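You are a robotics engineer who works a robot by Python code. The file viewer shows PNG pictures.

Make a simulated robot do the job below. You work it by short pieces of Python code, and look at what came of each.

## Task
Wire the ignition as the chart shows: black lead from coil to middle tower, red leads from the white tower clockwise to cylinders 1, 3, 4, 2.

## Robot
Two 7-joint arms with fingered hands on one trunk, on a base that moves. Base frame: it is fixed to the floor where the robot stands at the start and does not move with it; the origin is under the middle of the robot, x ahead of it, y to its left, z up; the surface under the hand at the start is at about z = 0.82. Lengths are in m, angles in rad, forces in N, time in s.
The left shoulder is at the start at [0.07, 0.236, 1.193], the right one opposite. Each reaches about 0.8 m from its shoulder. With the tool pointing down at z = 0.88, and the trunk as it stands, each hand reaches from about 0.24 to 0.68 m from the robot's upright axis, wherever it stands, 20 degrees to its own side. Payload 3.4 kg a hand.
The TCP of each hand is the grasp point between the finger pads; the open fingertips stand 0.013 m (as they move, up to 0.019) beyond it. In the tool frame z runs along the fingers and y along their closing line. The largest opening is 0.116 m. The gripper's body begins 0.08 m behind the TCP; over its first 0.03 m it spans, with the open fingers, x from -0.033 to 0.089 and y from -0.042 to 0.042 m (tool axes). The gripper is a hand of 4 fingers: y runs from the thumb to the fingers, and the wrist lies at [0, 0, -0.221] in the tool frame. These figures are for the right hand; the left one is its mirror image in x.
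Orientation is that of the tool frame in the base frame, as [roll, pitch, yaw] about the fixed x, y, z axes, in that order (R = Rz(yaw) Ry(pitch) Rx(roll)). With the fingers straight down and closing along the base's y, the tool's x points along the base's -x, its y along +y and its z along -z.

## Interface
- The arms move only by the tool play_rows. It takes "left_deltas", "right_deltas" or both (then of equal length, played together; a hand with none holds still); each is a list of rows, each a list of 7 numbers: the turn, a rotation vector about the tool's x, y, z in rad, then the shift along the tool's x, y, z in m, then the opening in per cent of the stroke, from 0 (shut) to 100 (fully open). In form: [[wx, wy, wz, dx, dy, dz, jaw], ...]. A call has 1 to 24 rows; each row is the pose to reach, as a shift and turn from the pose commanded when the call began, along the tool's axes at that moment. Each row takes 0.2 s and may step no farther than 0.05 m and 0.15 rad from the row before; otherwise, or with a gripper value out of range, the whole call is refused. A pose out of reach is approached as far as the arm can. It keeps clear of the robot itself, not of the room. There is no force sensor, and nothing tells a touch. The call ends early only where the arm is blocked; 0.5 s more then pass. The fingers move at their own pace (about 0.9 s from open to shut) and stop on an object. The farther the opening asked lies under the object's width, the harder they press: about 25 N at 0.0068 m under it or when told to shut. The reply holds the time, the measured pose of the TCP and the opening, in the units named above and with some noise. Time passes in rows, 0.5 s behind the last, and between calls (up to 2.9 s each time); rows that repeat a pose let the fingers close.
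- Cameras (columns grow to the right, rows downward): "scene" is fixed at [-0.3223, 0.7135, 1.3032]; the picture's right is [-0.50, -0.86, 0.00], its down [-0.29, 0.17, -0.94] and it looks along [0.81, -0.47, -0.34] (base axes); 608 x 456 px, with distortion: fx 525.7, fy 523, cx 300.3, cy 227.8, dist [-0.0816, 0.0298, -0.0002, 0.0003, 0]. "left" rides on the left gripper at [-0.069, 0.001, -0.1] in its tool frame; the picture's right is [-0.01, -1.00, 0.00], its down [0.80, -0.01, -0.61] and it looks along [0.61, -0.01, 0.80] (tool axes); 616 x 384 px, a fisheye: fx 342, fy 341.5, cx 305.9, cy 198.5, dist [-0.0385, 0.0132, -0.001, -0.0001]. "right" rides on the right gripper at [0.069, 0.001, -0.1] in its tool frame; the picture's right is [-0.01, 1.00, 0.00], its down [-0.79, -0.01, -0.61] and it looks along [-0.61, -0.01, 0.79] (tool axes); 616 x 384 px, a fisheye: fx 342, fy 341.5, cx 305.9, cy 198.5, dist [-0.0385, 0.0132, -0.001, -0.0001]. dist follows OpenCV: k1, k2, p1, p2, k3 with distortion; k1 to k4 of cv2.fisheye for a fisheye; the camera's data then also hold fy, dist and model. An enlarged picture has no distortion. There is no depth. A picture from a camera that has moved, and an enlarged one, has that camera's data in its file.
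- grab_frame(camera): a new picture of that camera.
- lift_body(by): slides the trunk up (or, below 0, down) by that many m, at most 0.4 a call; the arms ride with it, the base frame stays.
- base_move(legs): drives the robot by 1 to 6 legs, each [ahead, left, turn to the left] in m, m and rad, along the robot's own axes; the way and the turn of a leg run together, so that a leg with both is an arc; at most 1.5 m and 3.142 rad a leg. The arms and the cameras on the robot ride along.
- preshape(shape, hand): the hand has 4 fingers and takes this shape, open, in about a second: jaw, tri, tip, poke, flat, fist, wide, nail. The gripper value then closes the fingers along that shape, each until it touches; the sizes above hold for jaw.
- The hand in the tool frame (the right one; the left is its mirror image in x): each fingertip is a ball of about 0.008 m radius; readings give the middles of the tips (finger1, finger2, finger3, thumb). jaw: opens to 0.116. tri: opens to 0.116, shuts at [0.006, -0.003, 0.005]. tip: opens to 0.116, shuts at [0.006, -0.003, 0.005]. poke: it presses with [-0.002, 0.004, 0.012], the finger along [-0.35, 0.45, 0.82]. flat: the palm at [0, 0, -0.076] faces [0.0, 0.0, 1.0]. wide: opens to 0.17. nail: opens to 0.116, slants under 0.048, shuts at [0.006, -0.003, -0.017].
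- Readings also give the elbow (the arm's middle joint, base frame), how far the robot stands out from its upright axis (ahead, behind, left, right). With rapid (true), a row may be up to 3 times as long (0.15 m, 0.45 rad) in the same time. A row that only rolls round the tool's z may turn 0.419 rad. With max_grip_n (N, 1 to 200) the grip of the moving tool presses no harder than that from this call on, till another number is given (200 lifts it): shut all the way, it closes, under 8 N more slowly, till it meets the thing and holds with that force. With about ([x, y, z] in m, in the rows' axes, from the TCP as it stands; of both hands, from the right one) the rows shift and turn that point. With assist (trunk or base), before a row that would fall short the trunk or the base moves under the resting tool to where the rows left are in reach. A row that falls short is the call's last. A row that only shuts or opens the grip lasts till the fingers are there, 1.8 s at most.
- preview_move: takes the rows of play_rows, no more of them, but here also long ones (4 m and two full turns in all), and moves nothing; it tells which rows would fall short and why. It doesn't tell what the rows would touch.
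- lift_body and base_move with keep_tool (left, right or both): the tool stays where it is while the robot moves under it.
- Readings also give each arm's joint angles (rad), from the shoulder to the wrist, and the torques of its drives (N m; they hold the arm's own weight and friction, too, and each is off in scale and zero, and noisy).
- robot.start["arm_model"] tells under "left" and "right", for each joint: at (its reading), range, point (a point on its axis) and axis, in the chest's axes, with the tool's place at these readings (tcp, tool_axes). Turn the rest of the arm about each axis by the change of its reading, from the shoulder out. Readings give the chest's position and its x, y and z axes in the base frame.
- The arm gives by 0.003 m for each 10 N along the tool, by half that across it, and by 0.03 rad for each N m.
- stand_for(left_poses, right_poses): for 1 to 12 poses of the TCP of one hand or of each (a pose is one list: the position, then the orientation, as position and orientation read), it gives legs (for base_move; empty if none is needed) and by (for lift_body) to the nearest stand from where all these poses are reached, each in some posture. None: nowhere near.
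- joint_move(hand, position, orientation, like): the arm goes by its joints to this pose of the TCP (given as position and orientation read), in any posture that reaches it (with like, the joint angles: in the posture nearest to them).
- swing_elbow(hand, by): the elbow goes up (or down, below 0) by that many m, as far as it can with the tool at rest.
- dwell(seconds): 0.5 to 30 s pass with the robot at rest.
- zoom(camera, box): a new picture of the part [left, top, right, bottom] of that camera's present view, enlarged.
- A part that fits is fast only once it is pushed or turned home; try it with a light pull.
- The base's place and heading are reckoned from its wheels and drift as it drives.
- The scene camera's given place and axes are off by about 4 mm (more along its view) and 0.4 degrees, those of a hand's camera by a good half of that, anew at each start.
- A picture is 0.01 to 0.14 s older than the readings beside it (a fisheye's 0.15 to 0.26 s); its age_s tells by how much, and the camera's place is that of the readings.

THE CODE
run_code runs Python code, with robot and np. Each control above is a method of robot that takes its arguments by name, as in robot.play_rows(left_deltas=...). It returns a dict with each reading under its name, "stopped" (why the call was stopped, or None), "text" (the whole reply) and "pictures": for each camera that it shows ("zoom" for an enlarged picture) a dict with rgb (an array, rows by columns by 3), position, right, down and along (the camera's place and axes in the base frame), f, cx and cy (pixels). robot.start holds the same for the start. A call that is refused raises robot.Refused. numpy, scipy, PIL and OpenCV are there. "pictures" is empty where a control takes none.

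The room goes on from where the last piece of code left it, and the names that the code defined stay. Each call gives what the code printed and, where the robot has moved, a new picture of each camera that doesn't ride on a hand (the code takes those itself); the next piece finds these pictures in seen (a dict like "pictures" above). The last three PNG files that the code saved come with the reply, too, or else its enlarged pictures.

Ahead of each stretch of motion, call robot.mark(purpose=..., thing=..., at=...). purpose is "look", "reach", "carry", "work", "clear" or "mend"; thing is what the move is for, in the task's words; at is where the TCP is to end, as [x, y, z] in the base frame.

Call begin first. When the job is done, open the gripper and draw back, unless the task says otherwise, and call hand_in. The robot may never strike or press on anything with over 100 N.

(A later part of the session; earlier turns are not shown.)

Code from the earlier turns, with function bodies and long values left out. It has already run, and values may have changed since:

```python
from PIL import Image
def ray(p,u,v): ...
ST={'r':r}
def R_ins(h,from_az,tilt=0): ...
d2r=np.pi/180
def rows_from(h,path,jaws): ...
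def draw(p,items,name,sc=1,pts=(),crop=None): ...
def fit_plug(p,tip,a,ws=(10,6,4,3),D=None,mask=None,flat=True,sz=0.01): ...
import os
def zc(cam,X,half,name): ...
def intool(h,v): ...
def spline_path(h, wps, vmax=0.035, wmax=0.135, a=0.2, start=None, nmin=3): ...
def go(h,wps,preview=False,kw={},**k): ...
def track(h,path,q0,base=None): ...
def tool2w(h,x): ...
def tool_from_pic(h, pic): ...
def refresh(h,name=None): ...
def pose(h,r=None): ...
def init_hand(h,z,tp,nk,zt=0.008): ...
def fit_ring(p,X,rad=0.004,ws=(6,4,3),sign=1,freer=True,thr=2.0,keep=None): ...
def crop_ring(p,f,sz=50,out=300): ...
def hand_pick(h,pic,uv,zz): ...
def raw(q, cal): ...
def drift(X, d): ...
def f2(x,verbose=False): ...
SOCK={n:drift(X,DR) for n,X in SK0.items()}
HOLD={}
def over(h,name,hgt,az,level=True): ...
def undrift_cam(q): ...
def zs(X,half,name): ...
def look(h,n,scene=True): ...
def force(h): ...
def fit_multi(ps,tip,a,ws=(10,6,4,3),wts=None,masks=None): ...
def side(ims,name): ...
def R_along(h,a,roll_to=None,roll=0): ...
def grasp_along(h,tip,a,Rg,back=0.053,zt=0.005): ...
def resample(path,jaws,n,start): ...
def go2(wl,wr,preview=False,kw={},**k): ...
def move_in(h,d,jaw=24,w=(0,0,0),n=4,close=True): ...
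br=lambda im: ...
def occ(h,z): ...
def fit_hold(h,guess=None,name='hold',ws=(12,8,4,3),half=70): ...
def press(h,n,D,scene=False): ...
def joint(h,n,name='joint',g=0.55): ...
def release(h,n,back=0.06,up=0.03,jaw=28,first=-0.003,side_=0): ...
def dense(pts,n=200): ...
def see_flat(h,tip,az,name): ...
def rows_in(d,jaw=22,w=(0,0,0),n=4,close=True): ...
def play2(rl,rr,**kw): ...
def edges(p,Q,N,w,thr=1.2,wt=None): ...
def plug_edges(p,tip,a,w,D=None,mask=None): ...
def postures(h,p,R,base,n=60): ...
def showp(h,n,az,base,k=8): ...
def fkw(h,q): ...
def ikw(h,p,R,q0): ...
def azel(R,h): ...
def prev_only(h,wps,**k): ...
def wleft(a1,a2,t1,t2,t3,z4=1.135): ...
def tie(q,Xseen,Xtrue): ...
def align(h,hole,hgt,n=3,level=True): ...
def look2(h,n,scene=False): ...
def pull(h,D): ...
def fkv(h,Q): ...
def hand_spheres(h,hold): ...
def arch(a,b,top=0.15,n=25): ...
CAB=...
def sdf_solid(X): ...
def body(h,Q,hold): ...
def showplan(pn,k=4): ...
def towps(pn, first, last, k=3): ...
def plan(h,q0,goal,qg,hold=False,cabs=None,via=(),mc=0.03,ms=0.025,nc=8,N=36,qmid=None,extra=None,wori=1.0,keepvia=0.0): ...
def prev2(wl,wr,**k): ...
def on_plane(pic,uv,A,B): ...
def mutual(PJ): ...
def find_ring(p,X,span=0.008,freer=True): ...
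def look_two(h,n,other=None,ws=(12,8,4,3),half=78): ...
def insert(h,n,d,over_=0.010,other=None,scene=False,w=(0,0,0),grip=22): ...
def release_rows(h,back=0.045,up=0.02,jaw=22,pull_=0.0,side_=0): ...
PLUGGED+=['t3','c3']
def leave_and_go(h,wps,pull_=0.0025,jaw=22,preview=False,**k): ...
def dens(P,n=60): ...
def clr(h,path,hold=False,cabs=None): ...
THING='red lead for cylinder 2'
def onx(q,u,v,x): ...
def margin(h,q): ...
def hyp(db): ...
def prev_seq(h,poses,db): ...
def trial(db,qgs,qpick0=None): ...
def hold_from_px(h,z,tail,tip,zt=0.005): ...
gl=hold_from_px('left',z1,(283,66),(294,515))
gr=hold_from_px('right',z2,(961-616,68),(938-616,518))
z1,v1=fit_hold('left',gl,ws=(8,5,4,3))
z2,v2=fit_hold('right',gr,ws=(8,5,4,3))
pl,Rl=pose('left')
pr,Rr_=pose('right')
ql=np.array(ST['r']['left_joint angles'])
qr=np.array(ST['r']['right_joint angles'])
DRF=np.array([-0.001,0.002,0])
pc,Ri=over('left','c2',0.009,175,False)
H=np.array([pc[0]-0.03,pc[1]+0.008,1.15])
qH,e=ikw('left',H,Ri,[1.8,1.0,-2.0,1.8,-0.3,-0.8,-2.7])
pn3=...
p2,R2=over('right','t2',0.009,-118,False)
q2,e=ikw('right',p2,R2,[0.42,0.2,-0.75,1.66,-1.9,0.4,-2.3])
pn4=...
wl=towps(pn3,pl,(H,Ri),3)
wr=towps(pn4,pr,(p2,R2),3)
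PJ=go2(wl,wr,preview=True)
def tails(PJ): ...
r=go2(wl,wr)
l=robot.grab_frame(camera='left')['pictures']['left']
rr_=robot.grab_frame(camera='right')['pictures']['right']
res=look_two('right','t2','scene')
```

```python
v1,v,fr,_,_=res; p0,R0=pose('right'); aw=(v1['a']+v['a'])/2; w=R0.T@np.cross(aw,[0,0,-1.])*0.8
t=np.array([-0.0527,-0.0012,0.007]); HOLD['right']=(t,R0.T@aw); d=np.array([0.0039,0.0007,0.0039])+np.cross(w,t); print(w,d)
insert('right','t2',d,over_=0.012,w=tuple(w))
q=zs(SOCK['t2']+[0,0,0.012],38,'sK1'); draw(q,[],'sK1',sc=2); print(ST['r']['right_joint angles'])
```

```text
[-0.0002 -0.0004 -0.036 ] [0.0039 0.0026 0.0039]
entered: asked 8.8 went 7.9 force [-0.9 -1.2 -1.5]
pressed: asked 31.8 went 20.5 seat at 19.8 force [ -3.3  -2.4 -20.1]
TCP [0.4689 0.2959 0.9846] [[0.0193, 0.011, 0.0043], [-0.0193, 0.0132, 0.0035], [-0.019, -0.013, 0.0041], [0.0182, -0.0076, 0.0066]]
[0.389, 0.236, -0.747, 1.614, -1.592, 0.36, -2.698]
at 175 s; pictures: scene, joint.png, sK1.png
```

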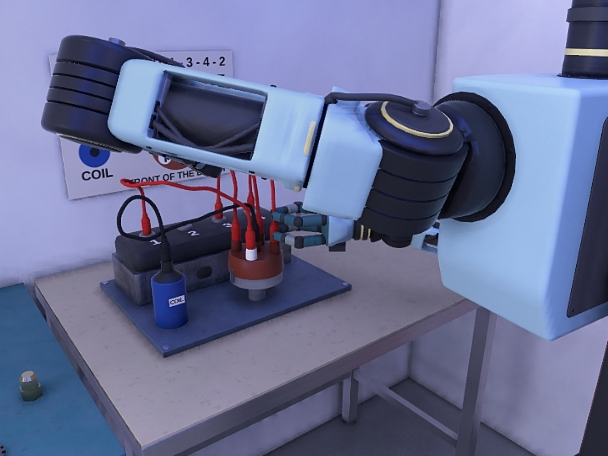

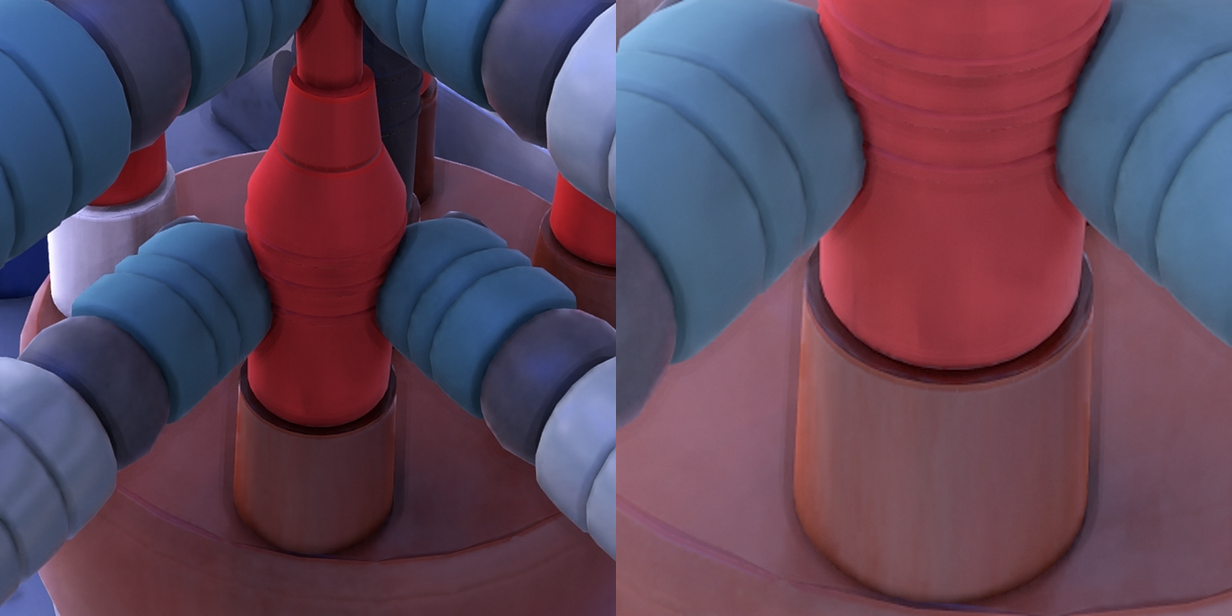

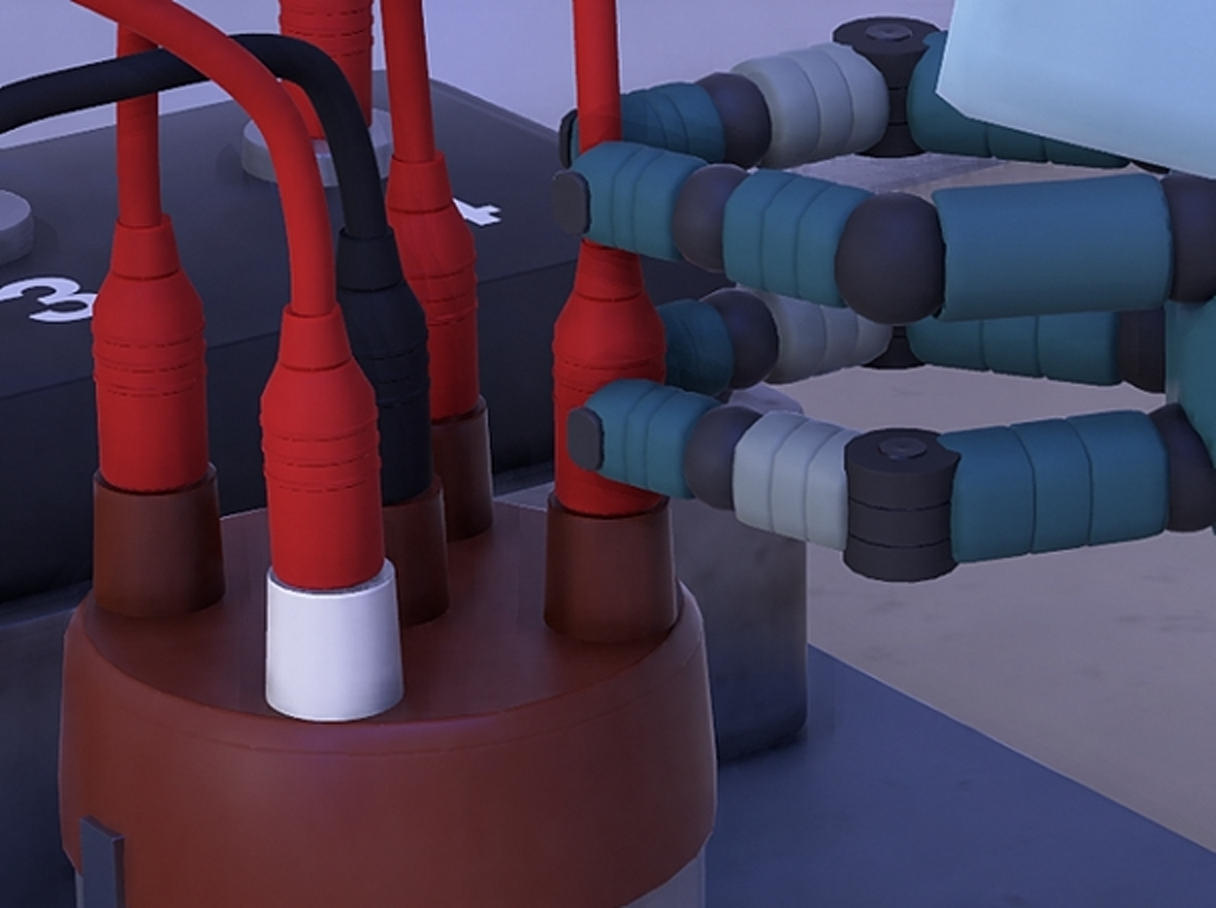

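```python
robot.mark(purpose='work',thing='light pull on '+THING+' in its tower',at=(pose('right')[0]+[0,0,0.004]).tolist())
r=pull('right',0.0165); look2('right','t2')
rr_=robot.grab_frame(camera='right')['pictures']['right']; Image.fromarray(rr_['rgb']).resize((1232,768),Image.LANCZOS).save('r.png')
z1,v1=fit_hold('left',ws=(10,6,4,3)); draw(z1,[v1],'hold')
```

```text
pull: z 0.9872 force [ 1.3 -1.2 12. ]
TCP [0.4702 0.2968 0.9876] [[0.0193, 0.011, 0.0043], [-0.0193, 0.0132, 0.0035], [-0.019, -0.013, 0.0041], [0.0182, -0.0076, 0.0066]]
hold [54.8 -1.7  7.4] [ 0.985 -0.024 -0.173] tip [0.6339 0.4275 1.0927] axis [-0.1764 -0.0068 -0.9843] res 0.98 248
at 176 s; pictures: scene, joint.png, r.png, hold.png
```

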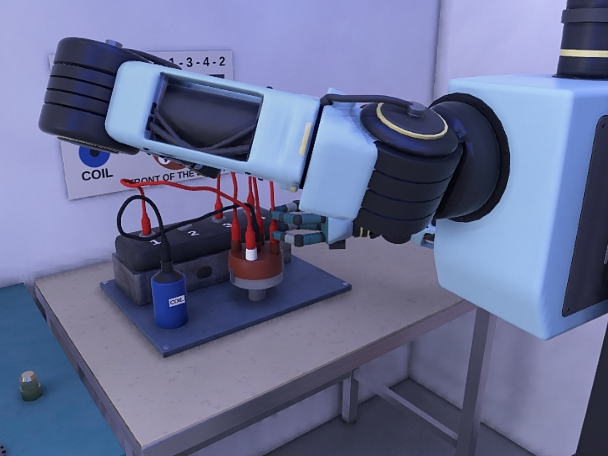

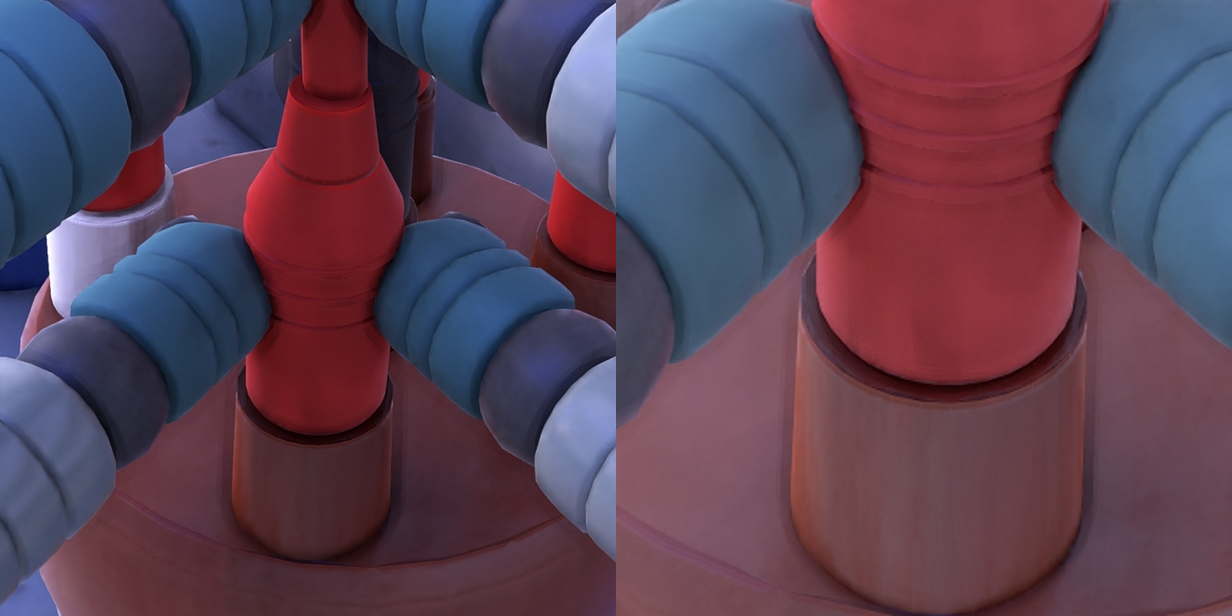

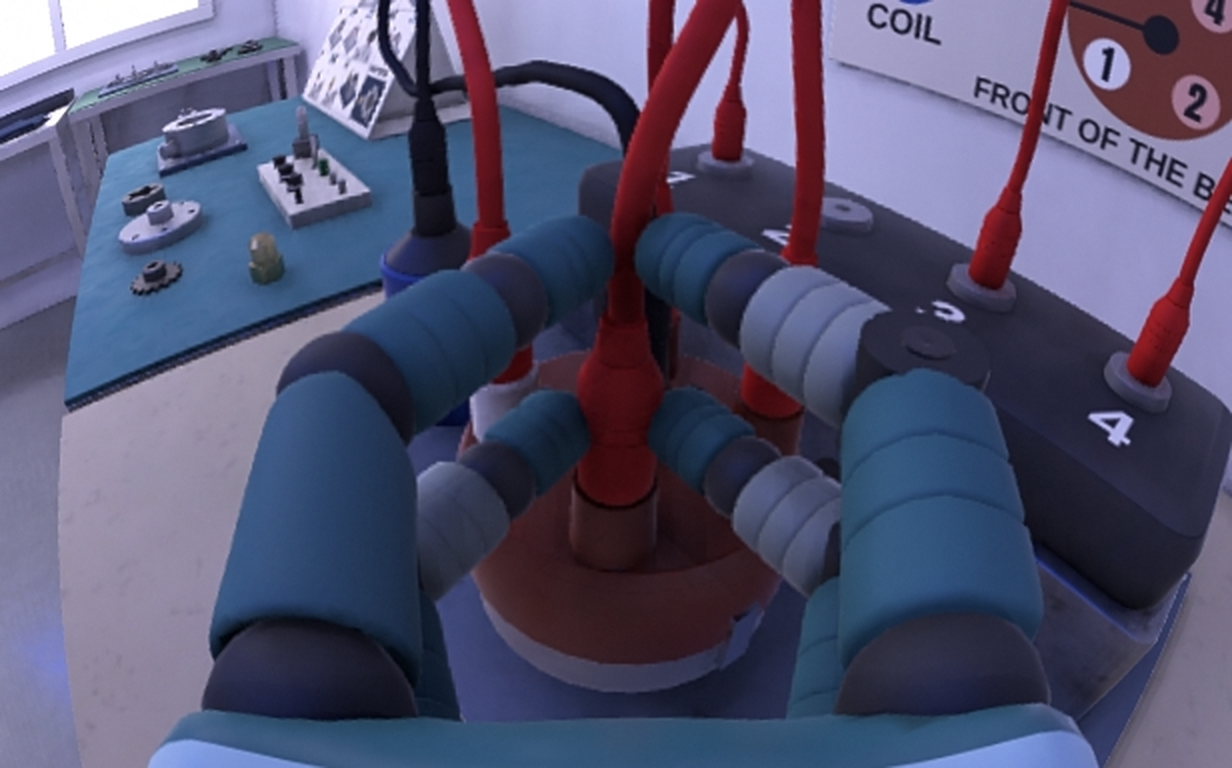

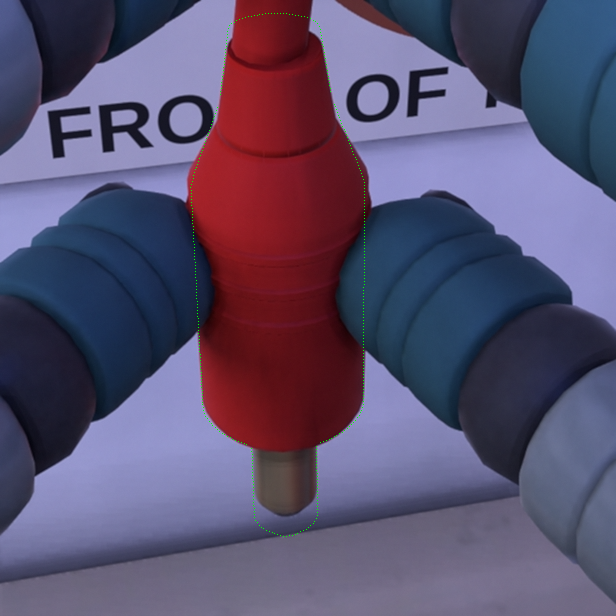

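```python
PLUGGED.append('t2') if isinstance(PLUGGED,list) else PLUGGED.add('t2')
gl=hold_from_px('left',z1,(274,50),(285,503)); print(gl)
z1,v1=fit_hold('left',gl,ws=(6,5,4,3)); draw(z1,[v1],'hold')
pl,Rl=pose('left'); pc,Ri=over('left','c2',0.010,175,False)
wl=[(np.array([pc[0]-0.008,pc[1]+0.004,1.11]),Ri),(pc+[0,0,0.03],Ri),(pc,Ri)]
path,_=spline_path('left',wl,vmax=0.025); print(clr('left',path,True))
go('left',wl+[(pc-[0,0,0.04],Ri)],preview=True)
Q=np.array([t_[0] for t_ in track('left',[(pc,Ri),(pc-[0,0,0.028],Ri)],ST['r']['left_joint angles'])]); P_,R_,pts_,X_,rad_=body('left',Q,False); print(Q.round(2)); print(np.round((sdf_solid(X_)-rad_)*1e3).astype(int)); print(pts_[:,3].round(3),pts_[:,5].round(3))
```

```text
(array([ 0.0507, -0.0016,  0.005 ]), array([ 0.9998, -0.0189,  0.    ]))
hold [54.8 -1.7  7.4] [ 0.985 -0.024 -0.17 ] tip [0.6339 0.4275 1.0928] axis [-0.174  -0.007  -0.9847] res 0.95 248
(['K', '1', '3', '4'], array([[115,  99,  80,  62,  46,  30,  17,  13],
       [ 76,  63,  46,  31,  10, -11, -31, -35],
       [ 33,  18,  -2, -22, -26,  -8,   6,  10],
       [ 18,  16,  20,  19,  20,  21,  21,  22],
       [ 74,  72,  72,  69,  67,  67,  67,  67]]))
7 rows: every row is in reach
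left fingertips at the last pose, as now bent (base frame): [[0.656, 0.425, 0.988], [0.655, 0.429, 0.95], [0.652, 0.403, 0.95], [0.654, 0.406, 0.988]]
[[ 1.57  0.73 -2.18  1.51 -0.58 -0.87 -2.3 ]
 [ 1.5   0.69 -2.19  1.43 -0.63 -0.89 -2.24]]
[[ 56  43  38  56  63  59  62  62  39  20  15  38  40  39  38  44  42  20  90  75  43  31  28  22 263 205 140  76]
 [ 42  24  18  42  50  46  47  52  12  11   9  11  12  11  10  22  31  17  68  58  38  24  25  20 248 190 126  65]]
[[0.228 0.587 1.182]
 [0.233 0.578 1.166]] [[0.429 0.436 1.009]
 [0.429 0.436 0.981]]
at 176 s; pictures: scene, hold.png
```

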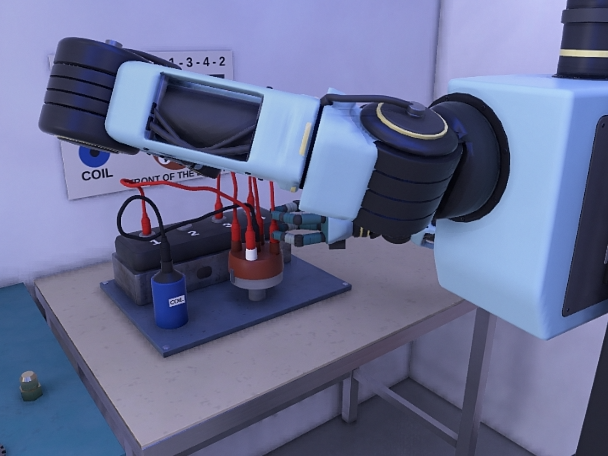

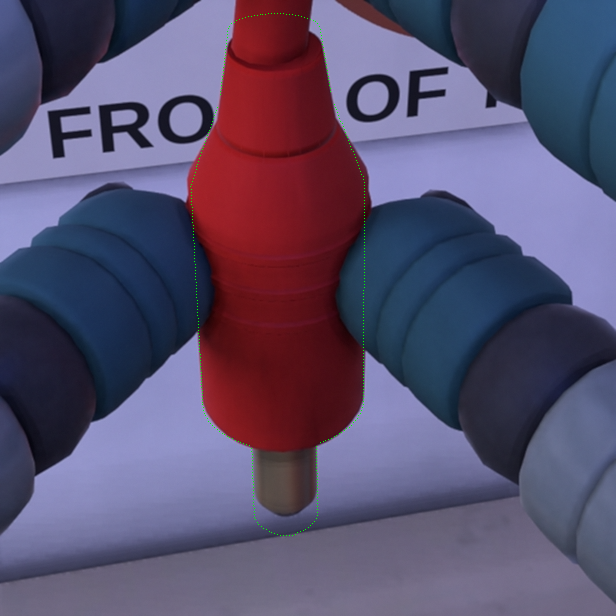

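```python
p,R=pose('left'); ims=[]
for t,a in (gl,(np.array([0.0527,-0.0017,0.0068]),np.array([0.9995,-0.022,0.0])),(np.array([0.054,-0.0017,0.008]),np.array([0.998,-0.022,0.05]))):
    ims.append(draw(z1,[dict(tip=p+R@t,a=R@(a/np.linalg.norm(a)))],None)[:,120:460])
side(ims,'fit2')
```

```text
at 176 s; pictures: fit2.png
```

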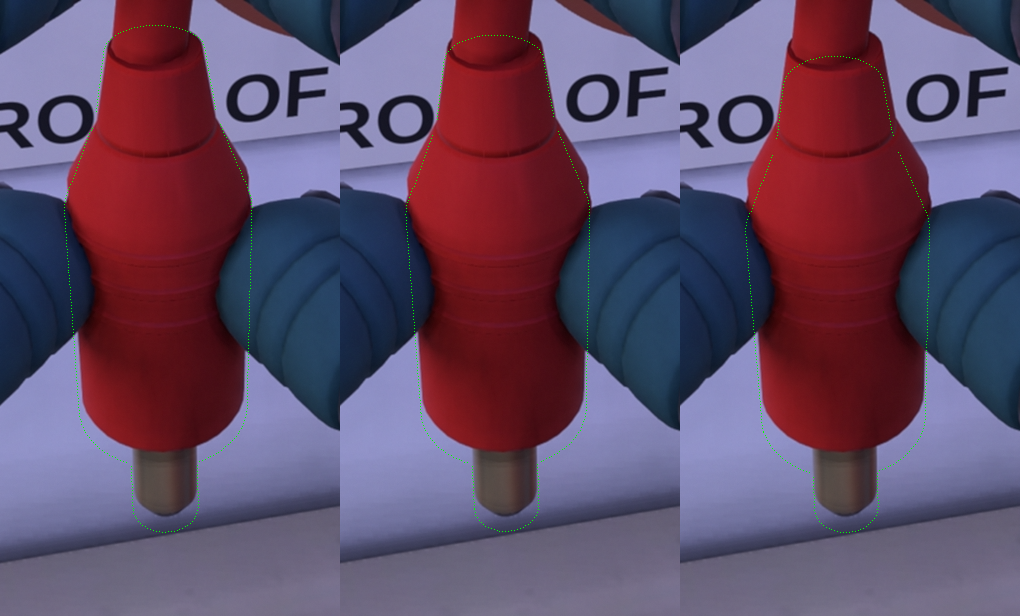

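```python
cands=[]
for tx,tz,az_ in ((0.0505,0.0068,0),(0.0515,0.008,0.03),(0.049,0.005,0),(0.0525,0.009,0.03),(0.051,0.0075,-0.03)):
    vv=fit_plug(z1,p+R@np.array([tx,-0.0017,tz]),R@np.array([1,-0.022,az_]),ws=(8,5,4,3),flat=False,sz=0.05); cands.append(vv); print(intool('left',vv),round(vv['res'],2),vv['n'])
vb=min(cands,key=lambda v:v['res']); draw(z1,[vb],'fit2')
```

```text
(array([53.1, -1.6,  9.6]), array([ 1.   , -0.02 , -0.001])) 0.64 234
(array([53. , -1.6,  9.5]), array([ 1.   , -0.02 , -0.003])) 0.74 234
(array([53. , -1.6,  9.5]), array([ 1.   , -0.02 , -0.002])) 0.71 234
(array([53. , -1.6,  9.6]), array([ 1.   , -0.02 , -0.001])) 0.65 234
(array([53.1, -1.6,  9.6]), array([ 1.   , -0.02 , -0.001])) 0.7 234
at 176 s; pictures: fit2.png
```

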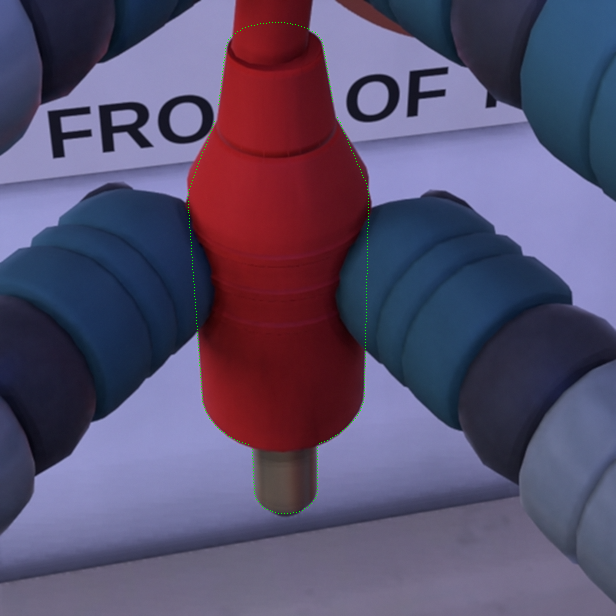

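```python
HOLD['left']=(R.T@(vb['tip']-p),R.T@vb['a'])
pl,Rl=pose('left'); pc,Ri=over('left','c2',0.011,175,True)
wl=[(np.array([pc[0]-0.008,pc[1]+0.004,1.11]),Ri),(pc+[0,0,0.03],Ri),(pc,Ri)]
path,jw=spline_path('left',wl,vmax=0.022); rowsL=rows_from('left',path,[0]*len(path))
rowsR=release_rows('right',back=0.075,up=0.012,jaw=20); n=max(len(rowsL),len(rowsR)); print(len(rowsL),len(rowsR))
rowsL=(rowsL+[rowsL[-1]]*n)[:n]; rowsR=(rowsR+[rowsR[-1]]*n)[:n]
t=robot.preview_move(left_deltas=rowsL,right_deltas=rowsR)['text']; print(t.split('\n')[0])
if 'every row' in t:
    robot.mark(purpose='carry',thing=THING+' to cylinder 2',at=pc.tolist())
    r=play2(rowsL,rowsR); print(r['stopped'],r['left_position'],r['right_position'],r['left_joint angles'])
    z=robot.zoom(camera='scene',box=[50,130,330,340]); Image.fromarray(z['pictures']['zoom']['rgb']).resize((1216,912),Image.LANCZOS).save('sz.png')
    rr_=robot.grab_frame(camera='right')['pictures']['right']; Image.fromarray(rr_['rgb']).resize((1232,768),Image.LANCZOS).save('r.png')
    res=look_two('left','c2','right',ws=(8,5,4,3))
```

```text
9 6
every row is in reach
None [0.6455, 0.4154, 1.01] [0.4337, 0.2299, 1.0031] [1.588, 0.752, -2.178, 1.55, -0.555, -0.876, -2.347]
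ring [0.6595 0.4124 0.9445] 3.94 65 vs map [ 2.4 -2.5  0. ]
one view: hold (array([52.7, -1.5,  9.8]), array([ 1.   , -0.014,  0.014])) res 0.73 tip-hole [-11.3   0.9  -4.6] axis [ 0.007 -0.002 -1.   ]
other ring [0.6568 0.4111 0.9445] 3.92 72
two views: hold (array([53.2, -1.3,  9.7]), array([ 1.   , -0.014, -0.004])) tip-hole [-10.8   1.1  -4.7] axis [-0.011 -0.    -1.   ] [[1.3, -0.9], [-0.2, -0.2]]
at 179 s; pictures: scene, sz.png, r.png, fit2.png
```

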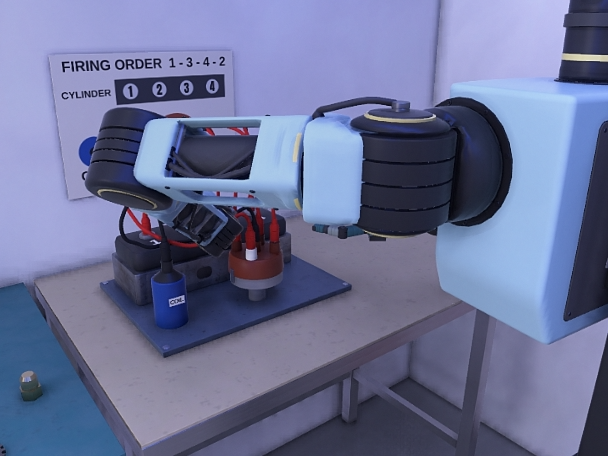

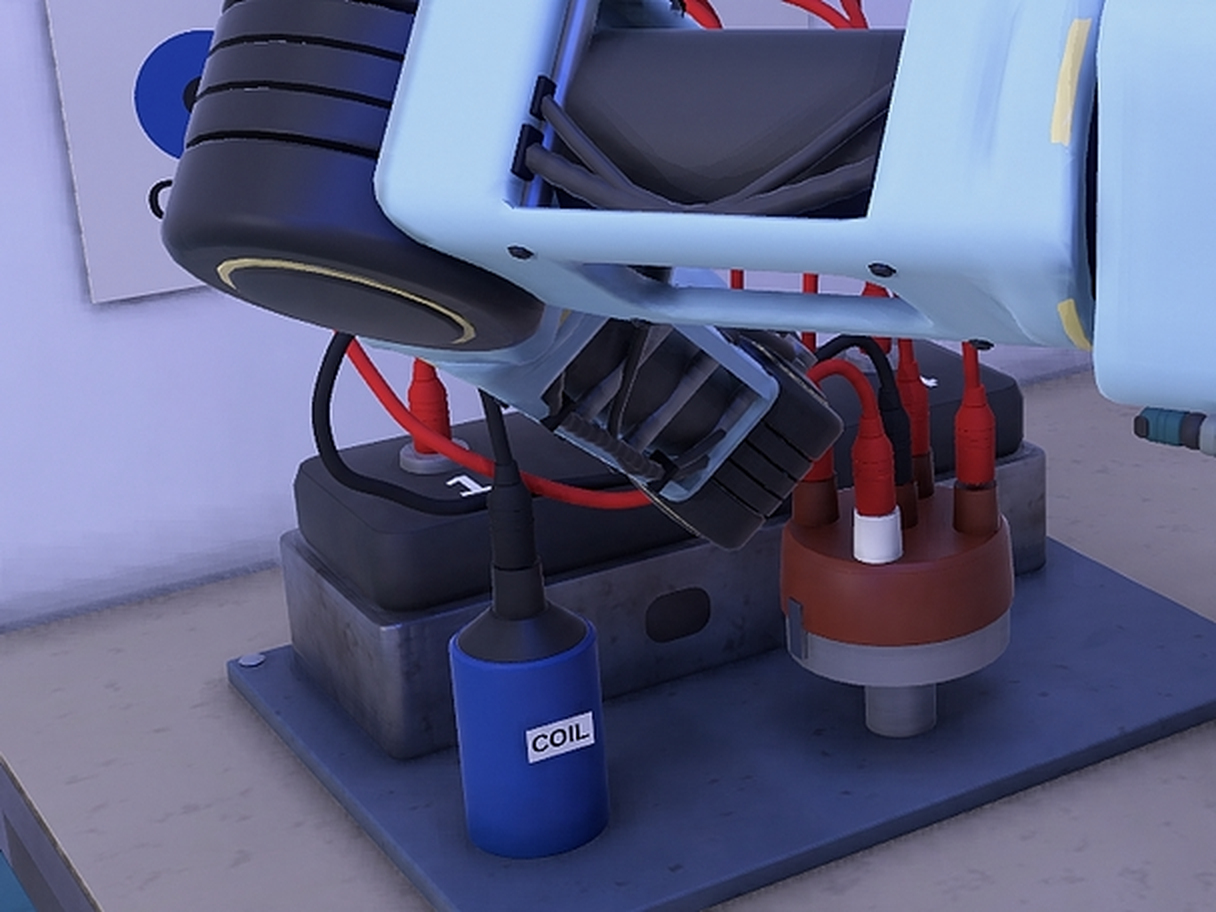

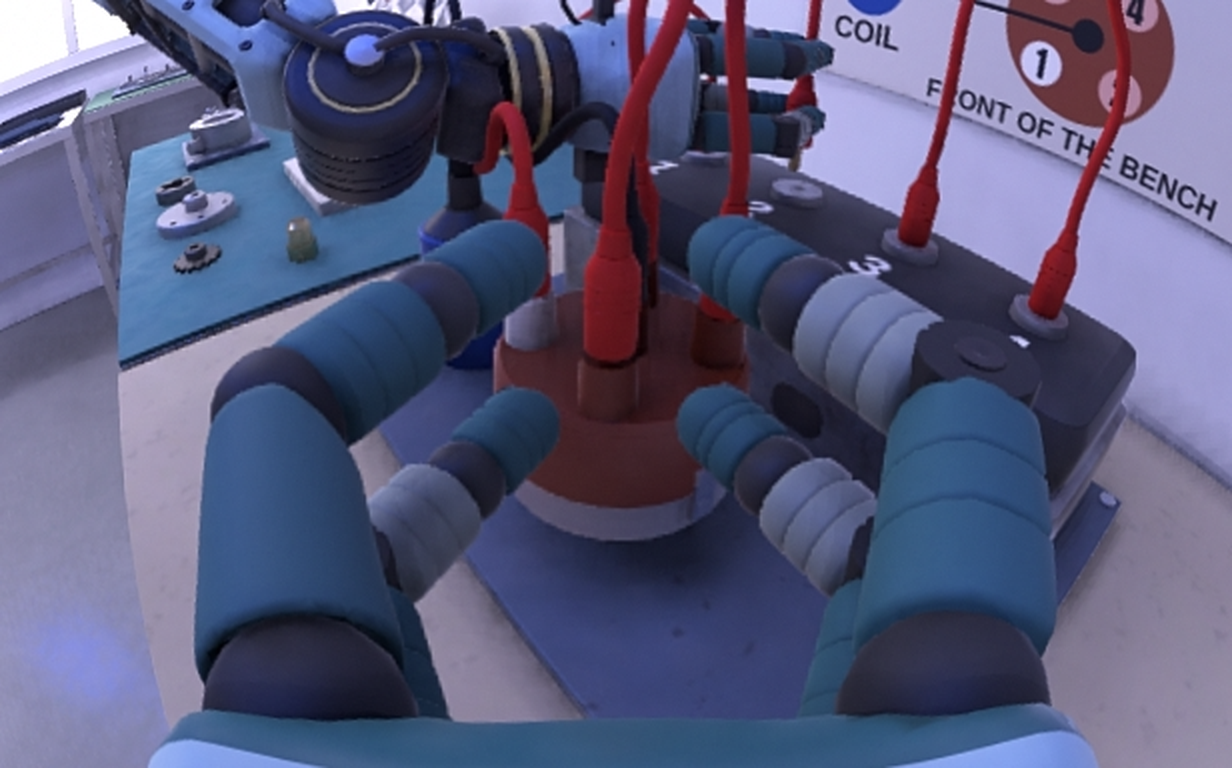

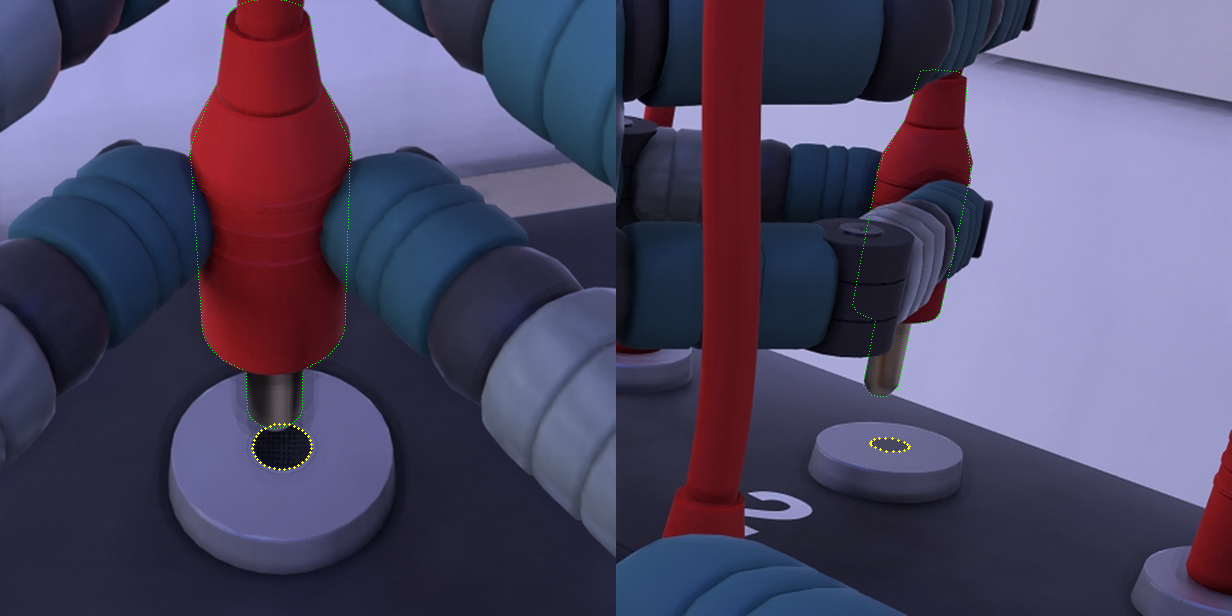

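```python
v1,v,fr,_,_=res; p0,R0=pose('left'); HOLD['left']=(np.array([0.053,-0.0014,0.0097]),np.array([1,-0.014,0.004]))
insert('left','c2',[-0.011,0.001,-0.0047],over_=0.013)
q=zc('right',SOCK['c2']+[0,0,0.015],35,'tl'); print(ST['r']['left_joint angles'])
```

```text
entered: asked 16.0 went 15.2 force [ 2.3 -0.1 -3.1]
pressed: asked 40.0 went 29.0 seat at 27.0 force [  2.8  -0.9 -23.3]
TCP [0.65   0.4141 0.9802] [[-0.0191, 0.0099, 0.0053], [0.0188, 0.0129, 0.005], [0.0189, -0.011, 0.0045], [-0.0189, -0.0079, 0.0067]]
[1.485, 0.684, -2.164, 1.417, -0.642, -0.892, -2.255]
at 182 s; pictures: scene, joint.png, tl.png
```

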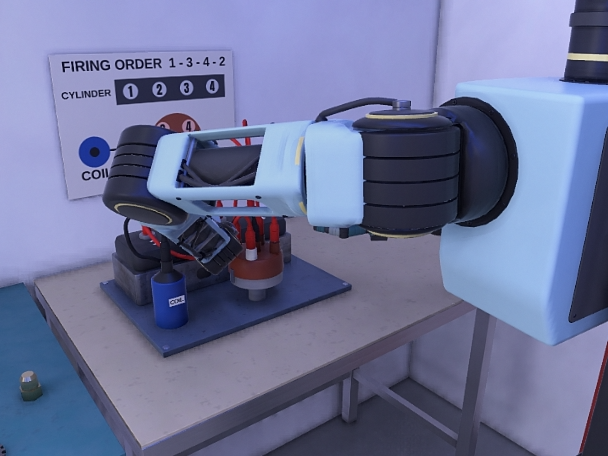

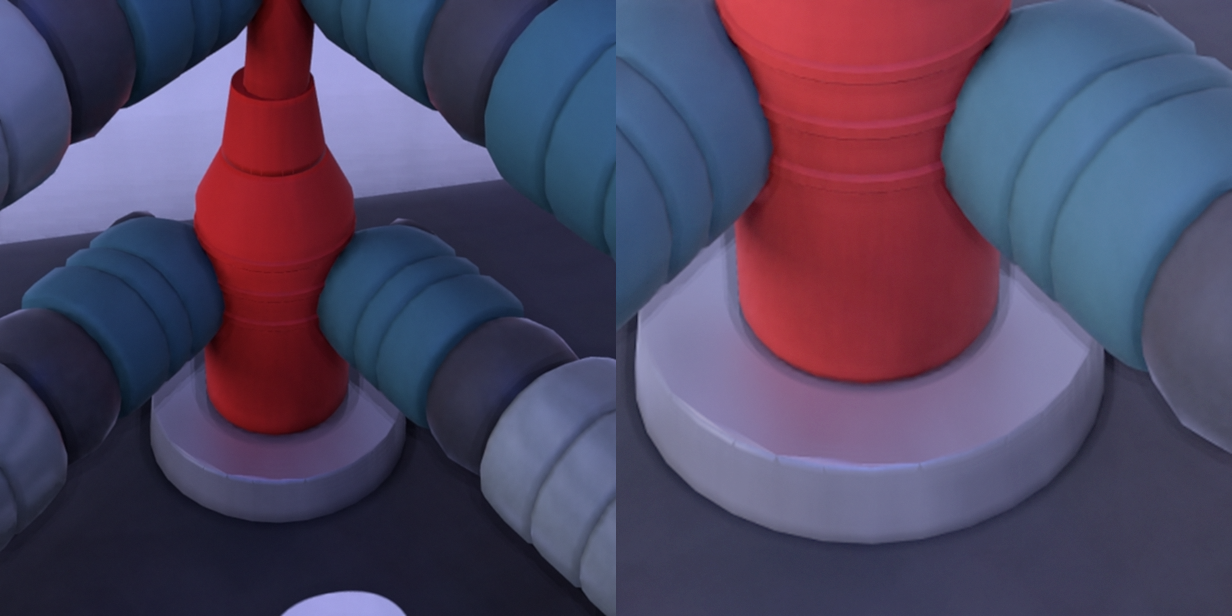

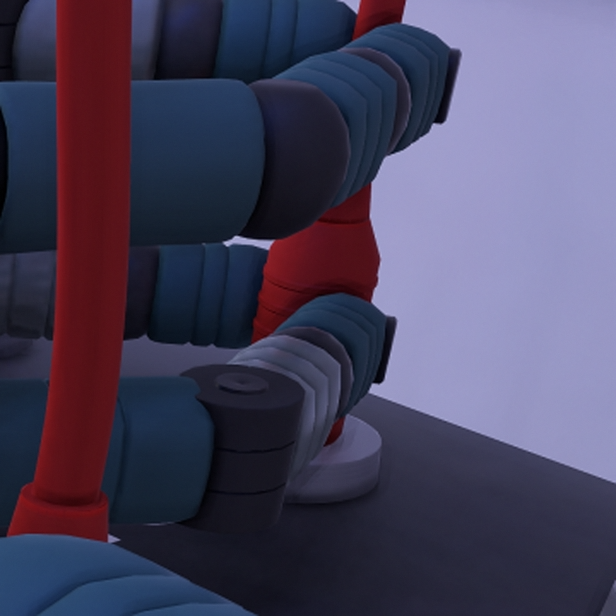

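```python
robot.mark(purpose='work',thing='light pull on '+THING+' in cylinder 2',at=(pose('left')[0]+[0,0,0.004]).tolist())
r=pull('left',0.016); look2('left','c2')
rr_=robot.grab_frame(camera='right')['pictures']['right']; l=robot.grab_frame(camera='left')['pictures']['left']
zr=robot.zoom(camera='right',box=[130,0,450,200])['pictures']['zoom']; Image.fromarray(zr['rgb']).resize((1232,770),Image.LANCZOS).save('r.png')
z=robot.zoom(camera='scene',box=[90,70,330,300])['pictures']['zoom']; side([z['rgb'],l['rgb']],'sz')
```

```text
pull: z 0.9818 force [4.9 0.2 3.5]
TCP [0.6491 0.4141 0.9812] [[-0.0191, 0.0099, 0.0053], [0.0188, 0.0129, 0.005], [0.0189, -0.011, 0.0045], [-0.0189, -0.0079, 0.0067]]
at 183 s; pictures: scene, joint.png, r.png, sz.png
```

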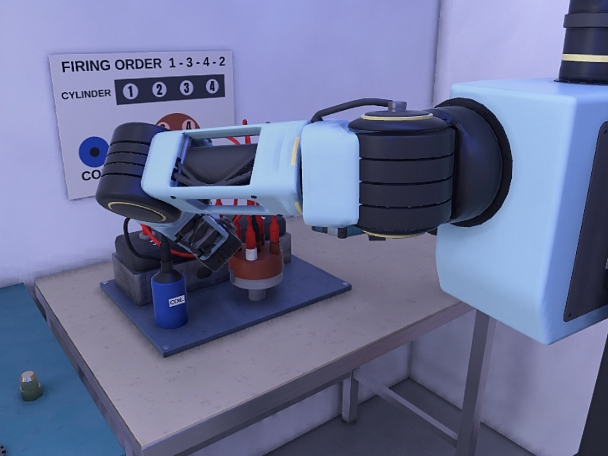

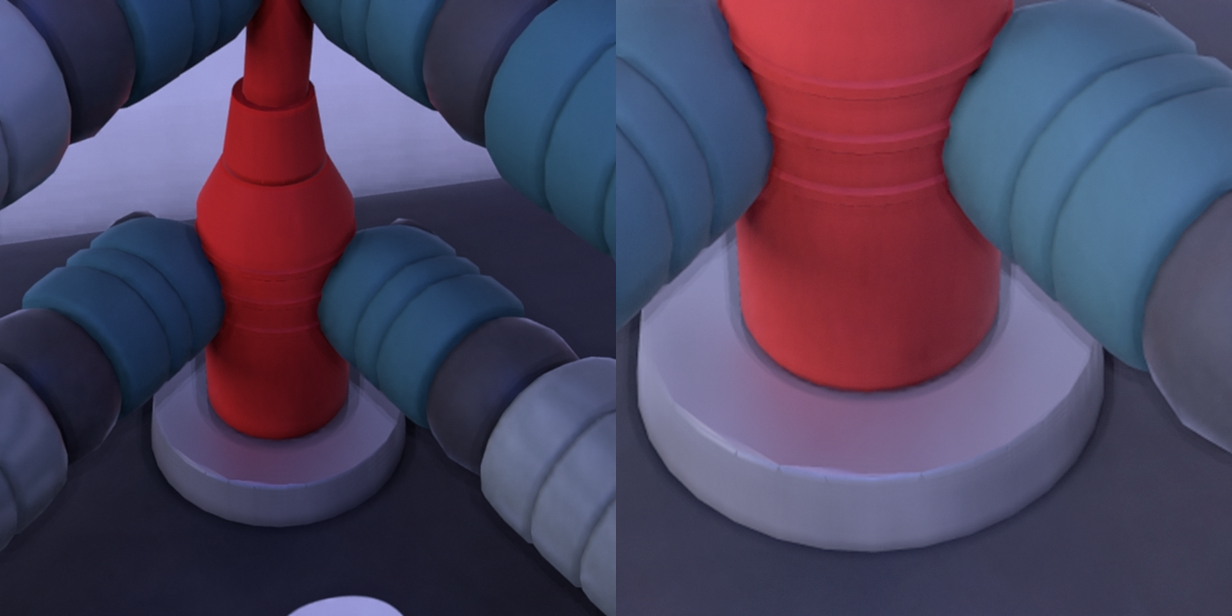

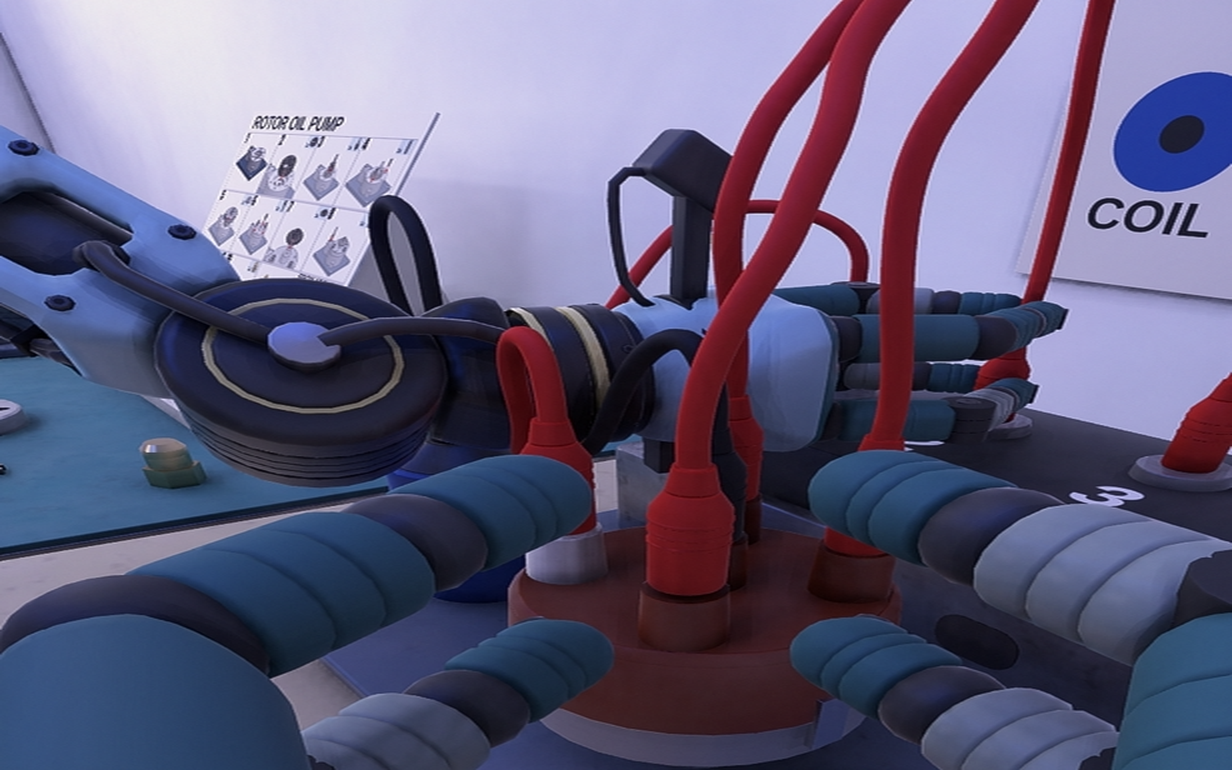

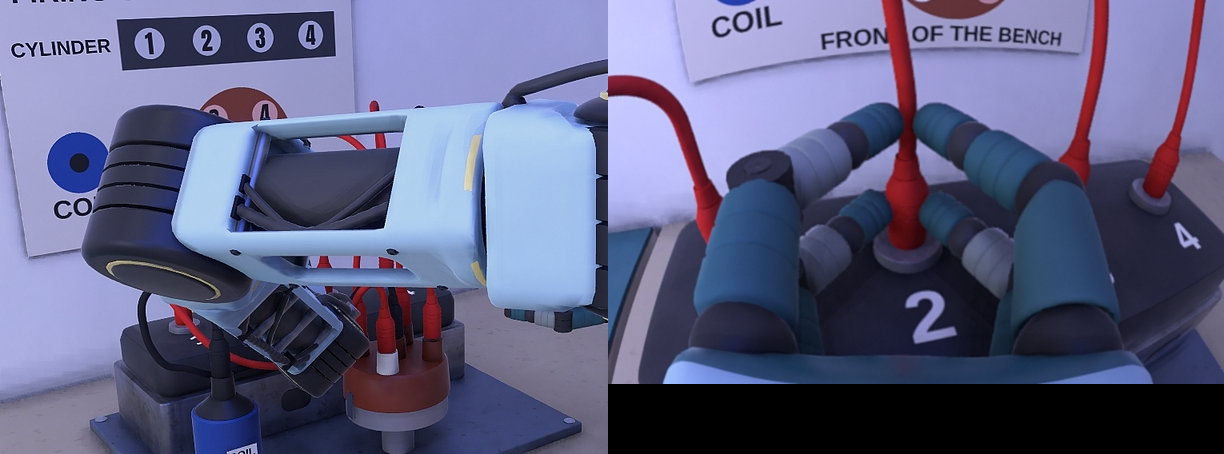

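```python
PLUGGED.append('c2') if isinstance(PLUGGED,list) else PLUGGED.add('c2')
CAB['2']=arch('t2','c2',0.165)
pl,Rl=pose('left'); zt=Rl[:,2]
wl=[(pl-zt*0.014+[0,0,0.004],Rl,22),(pl-zt*0.03+[0,0.002,0.025],Rl,22),(np.array([0.605,0.43,1.075]),Rl,22),(np.array([0.575,0.452,1.145]),R_ins('left',165*d2r),22)]
path,_=spline_path('left',wl,vmax=0.025); print(clr('left',path))
robot.mark(purpose='clear',thing=THING+' in cylinder 2',at=[0.575,0.452,1.145])
r=leave_and_go('left',wl,pull_=0.0025,jaw=22,vmax=0.025)
print(r['left_position'],r['left_joint angles'])
zr=robot.zoom(camera='right',box=[130,0,560,268])['pictures']['zoom']; Image.fromarray(zr['rgb']).resize((1232,770),Image.LANCZOS).save('r.png')
z=robot.zoom(camera='scene',box=[70,130,340,332])['pictures']['zoom']; Image.fromarray(z['rgb']).resize((1216,912),Image.LANCZOS).save('sz.png')
l=robot.grab_frame(camera='left')['pictures']['left']; Image.fromarray(l['rgb']).resize((1232,768),Image.LANCZOS).save('l.png')
```

```text
(['K', '1', '3', '4', '2'], array([[  0,   9,  17,  31,  47,  59,  72,  87, 100, 104],
       [-12, -13, -22, -14,  -4,  19,  34,  40,  48,  50],
       [ 26,  19,  10,  -3, -15, -19, -19,   0,  15,  20],
       [ 17,  14,  16,  20,  23,  24,  22,  30,  39,  43],
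       [ 63,  63,  65,  65,  66,  68,  73,  82,  92,  96],
       [  4,  15,  23,  22,  18,  16,  21,  31,  43,  45]]))
14 rows: every row is in reach
[0.5762, 0.4504, 1.1473] [1.936, 1.246, -2.147, 1.981, -0.501, -0.508, -2.58]
at 187 s; pictures: scene, r.png, sz.png, l.png
```

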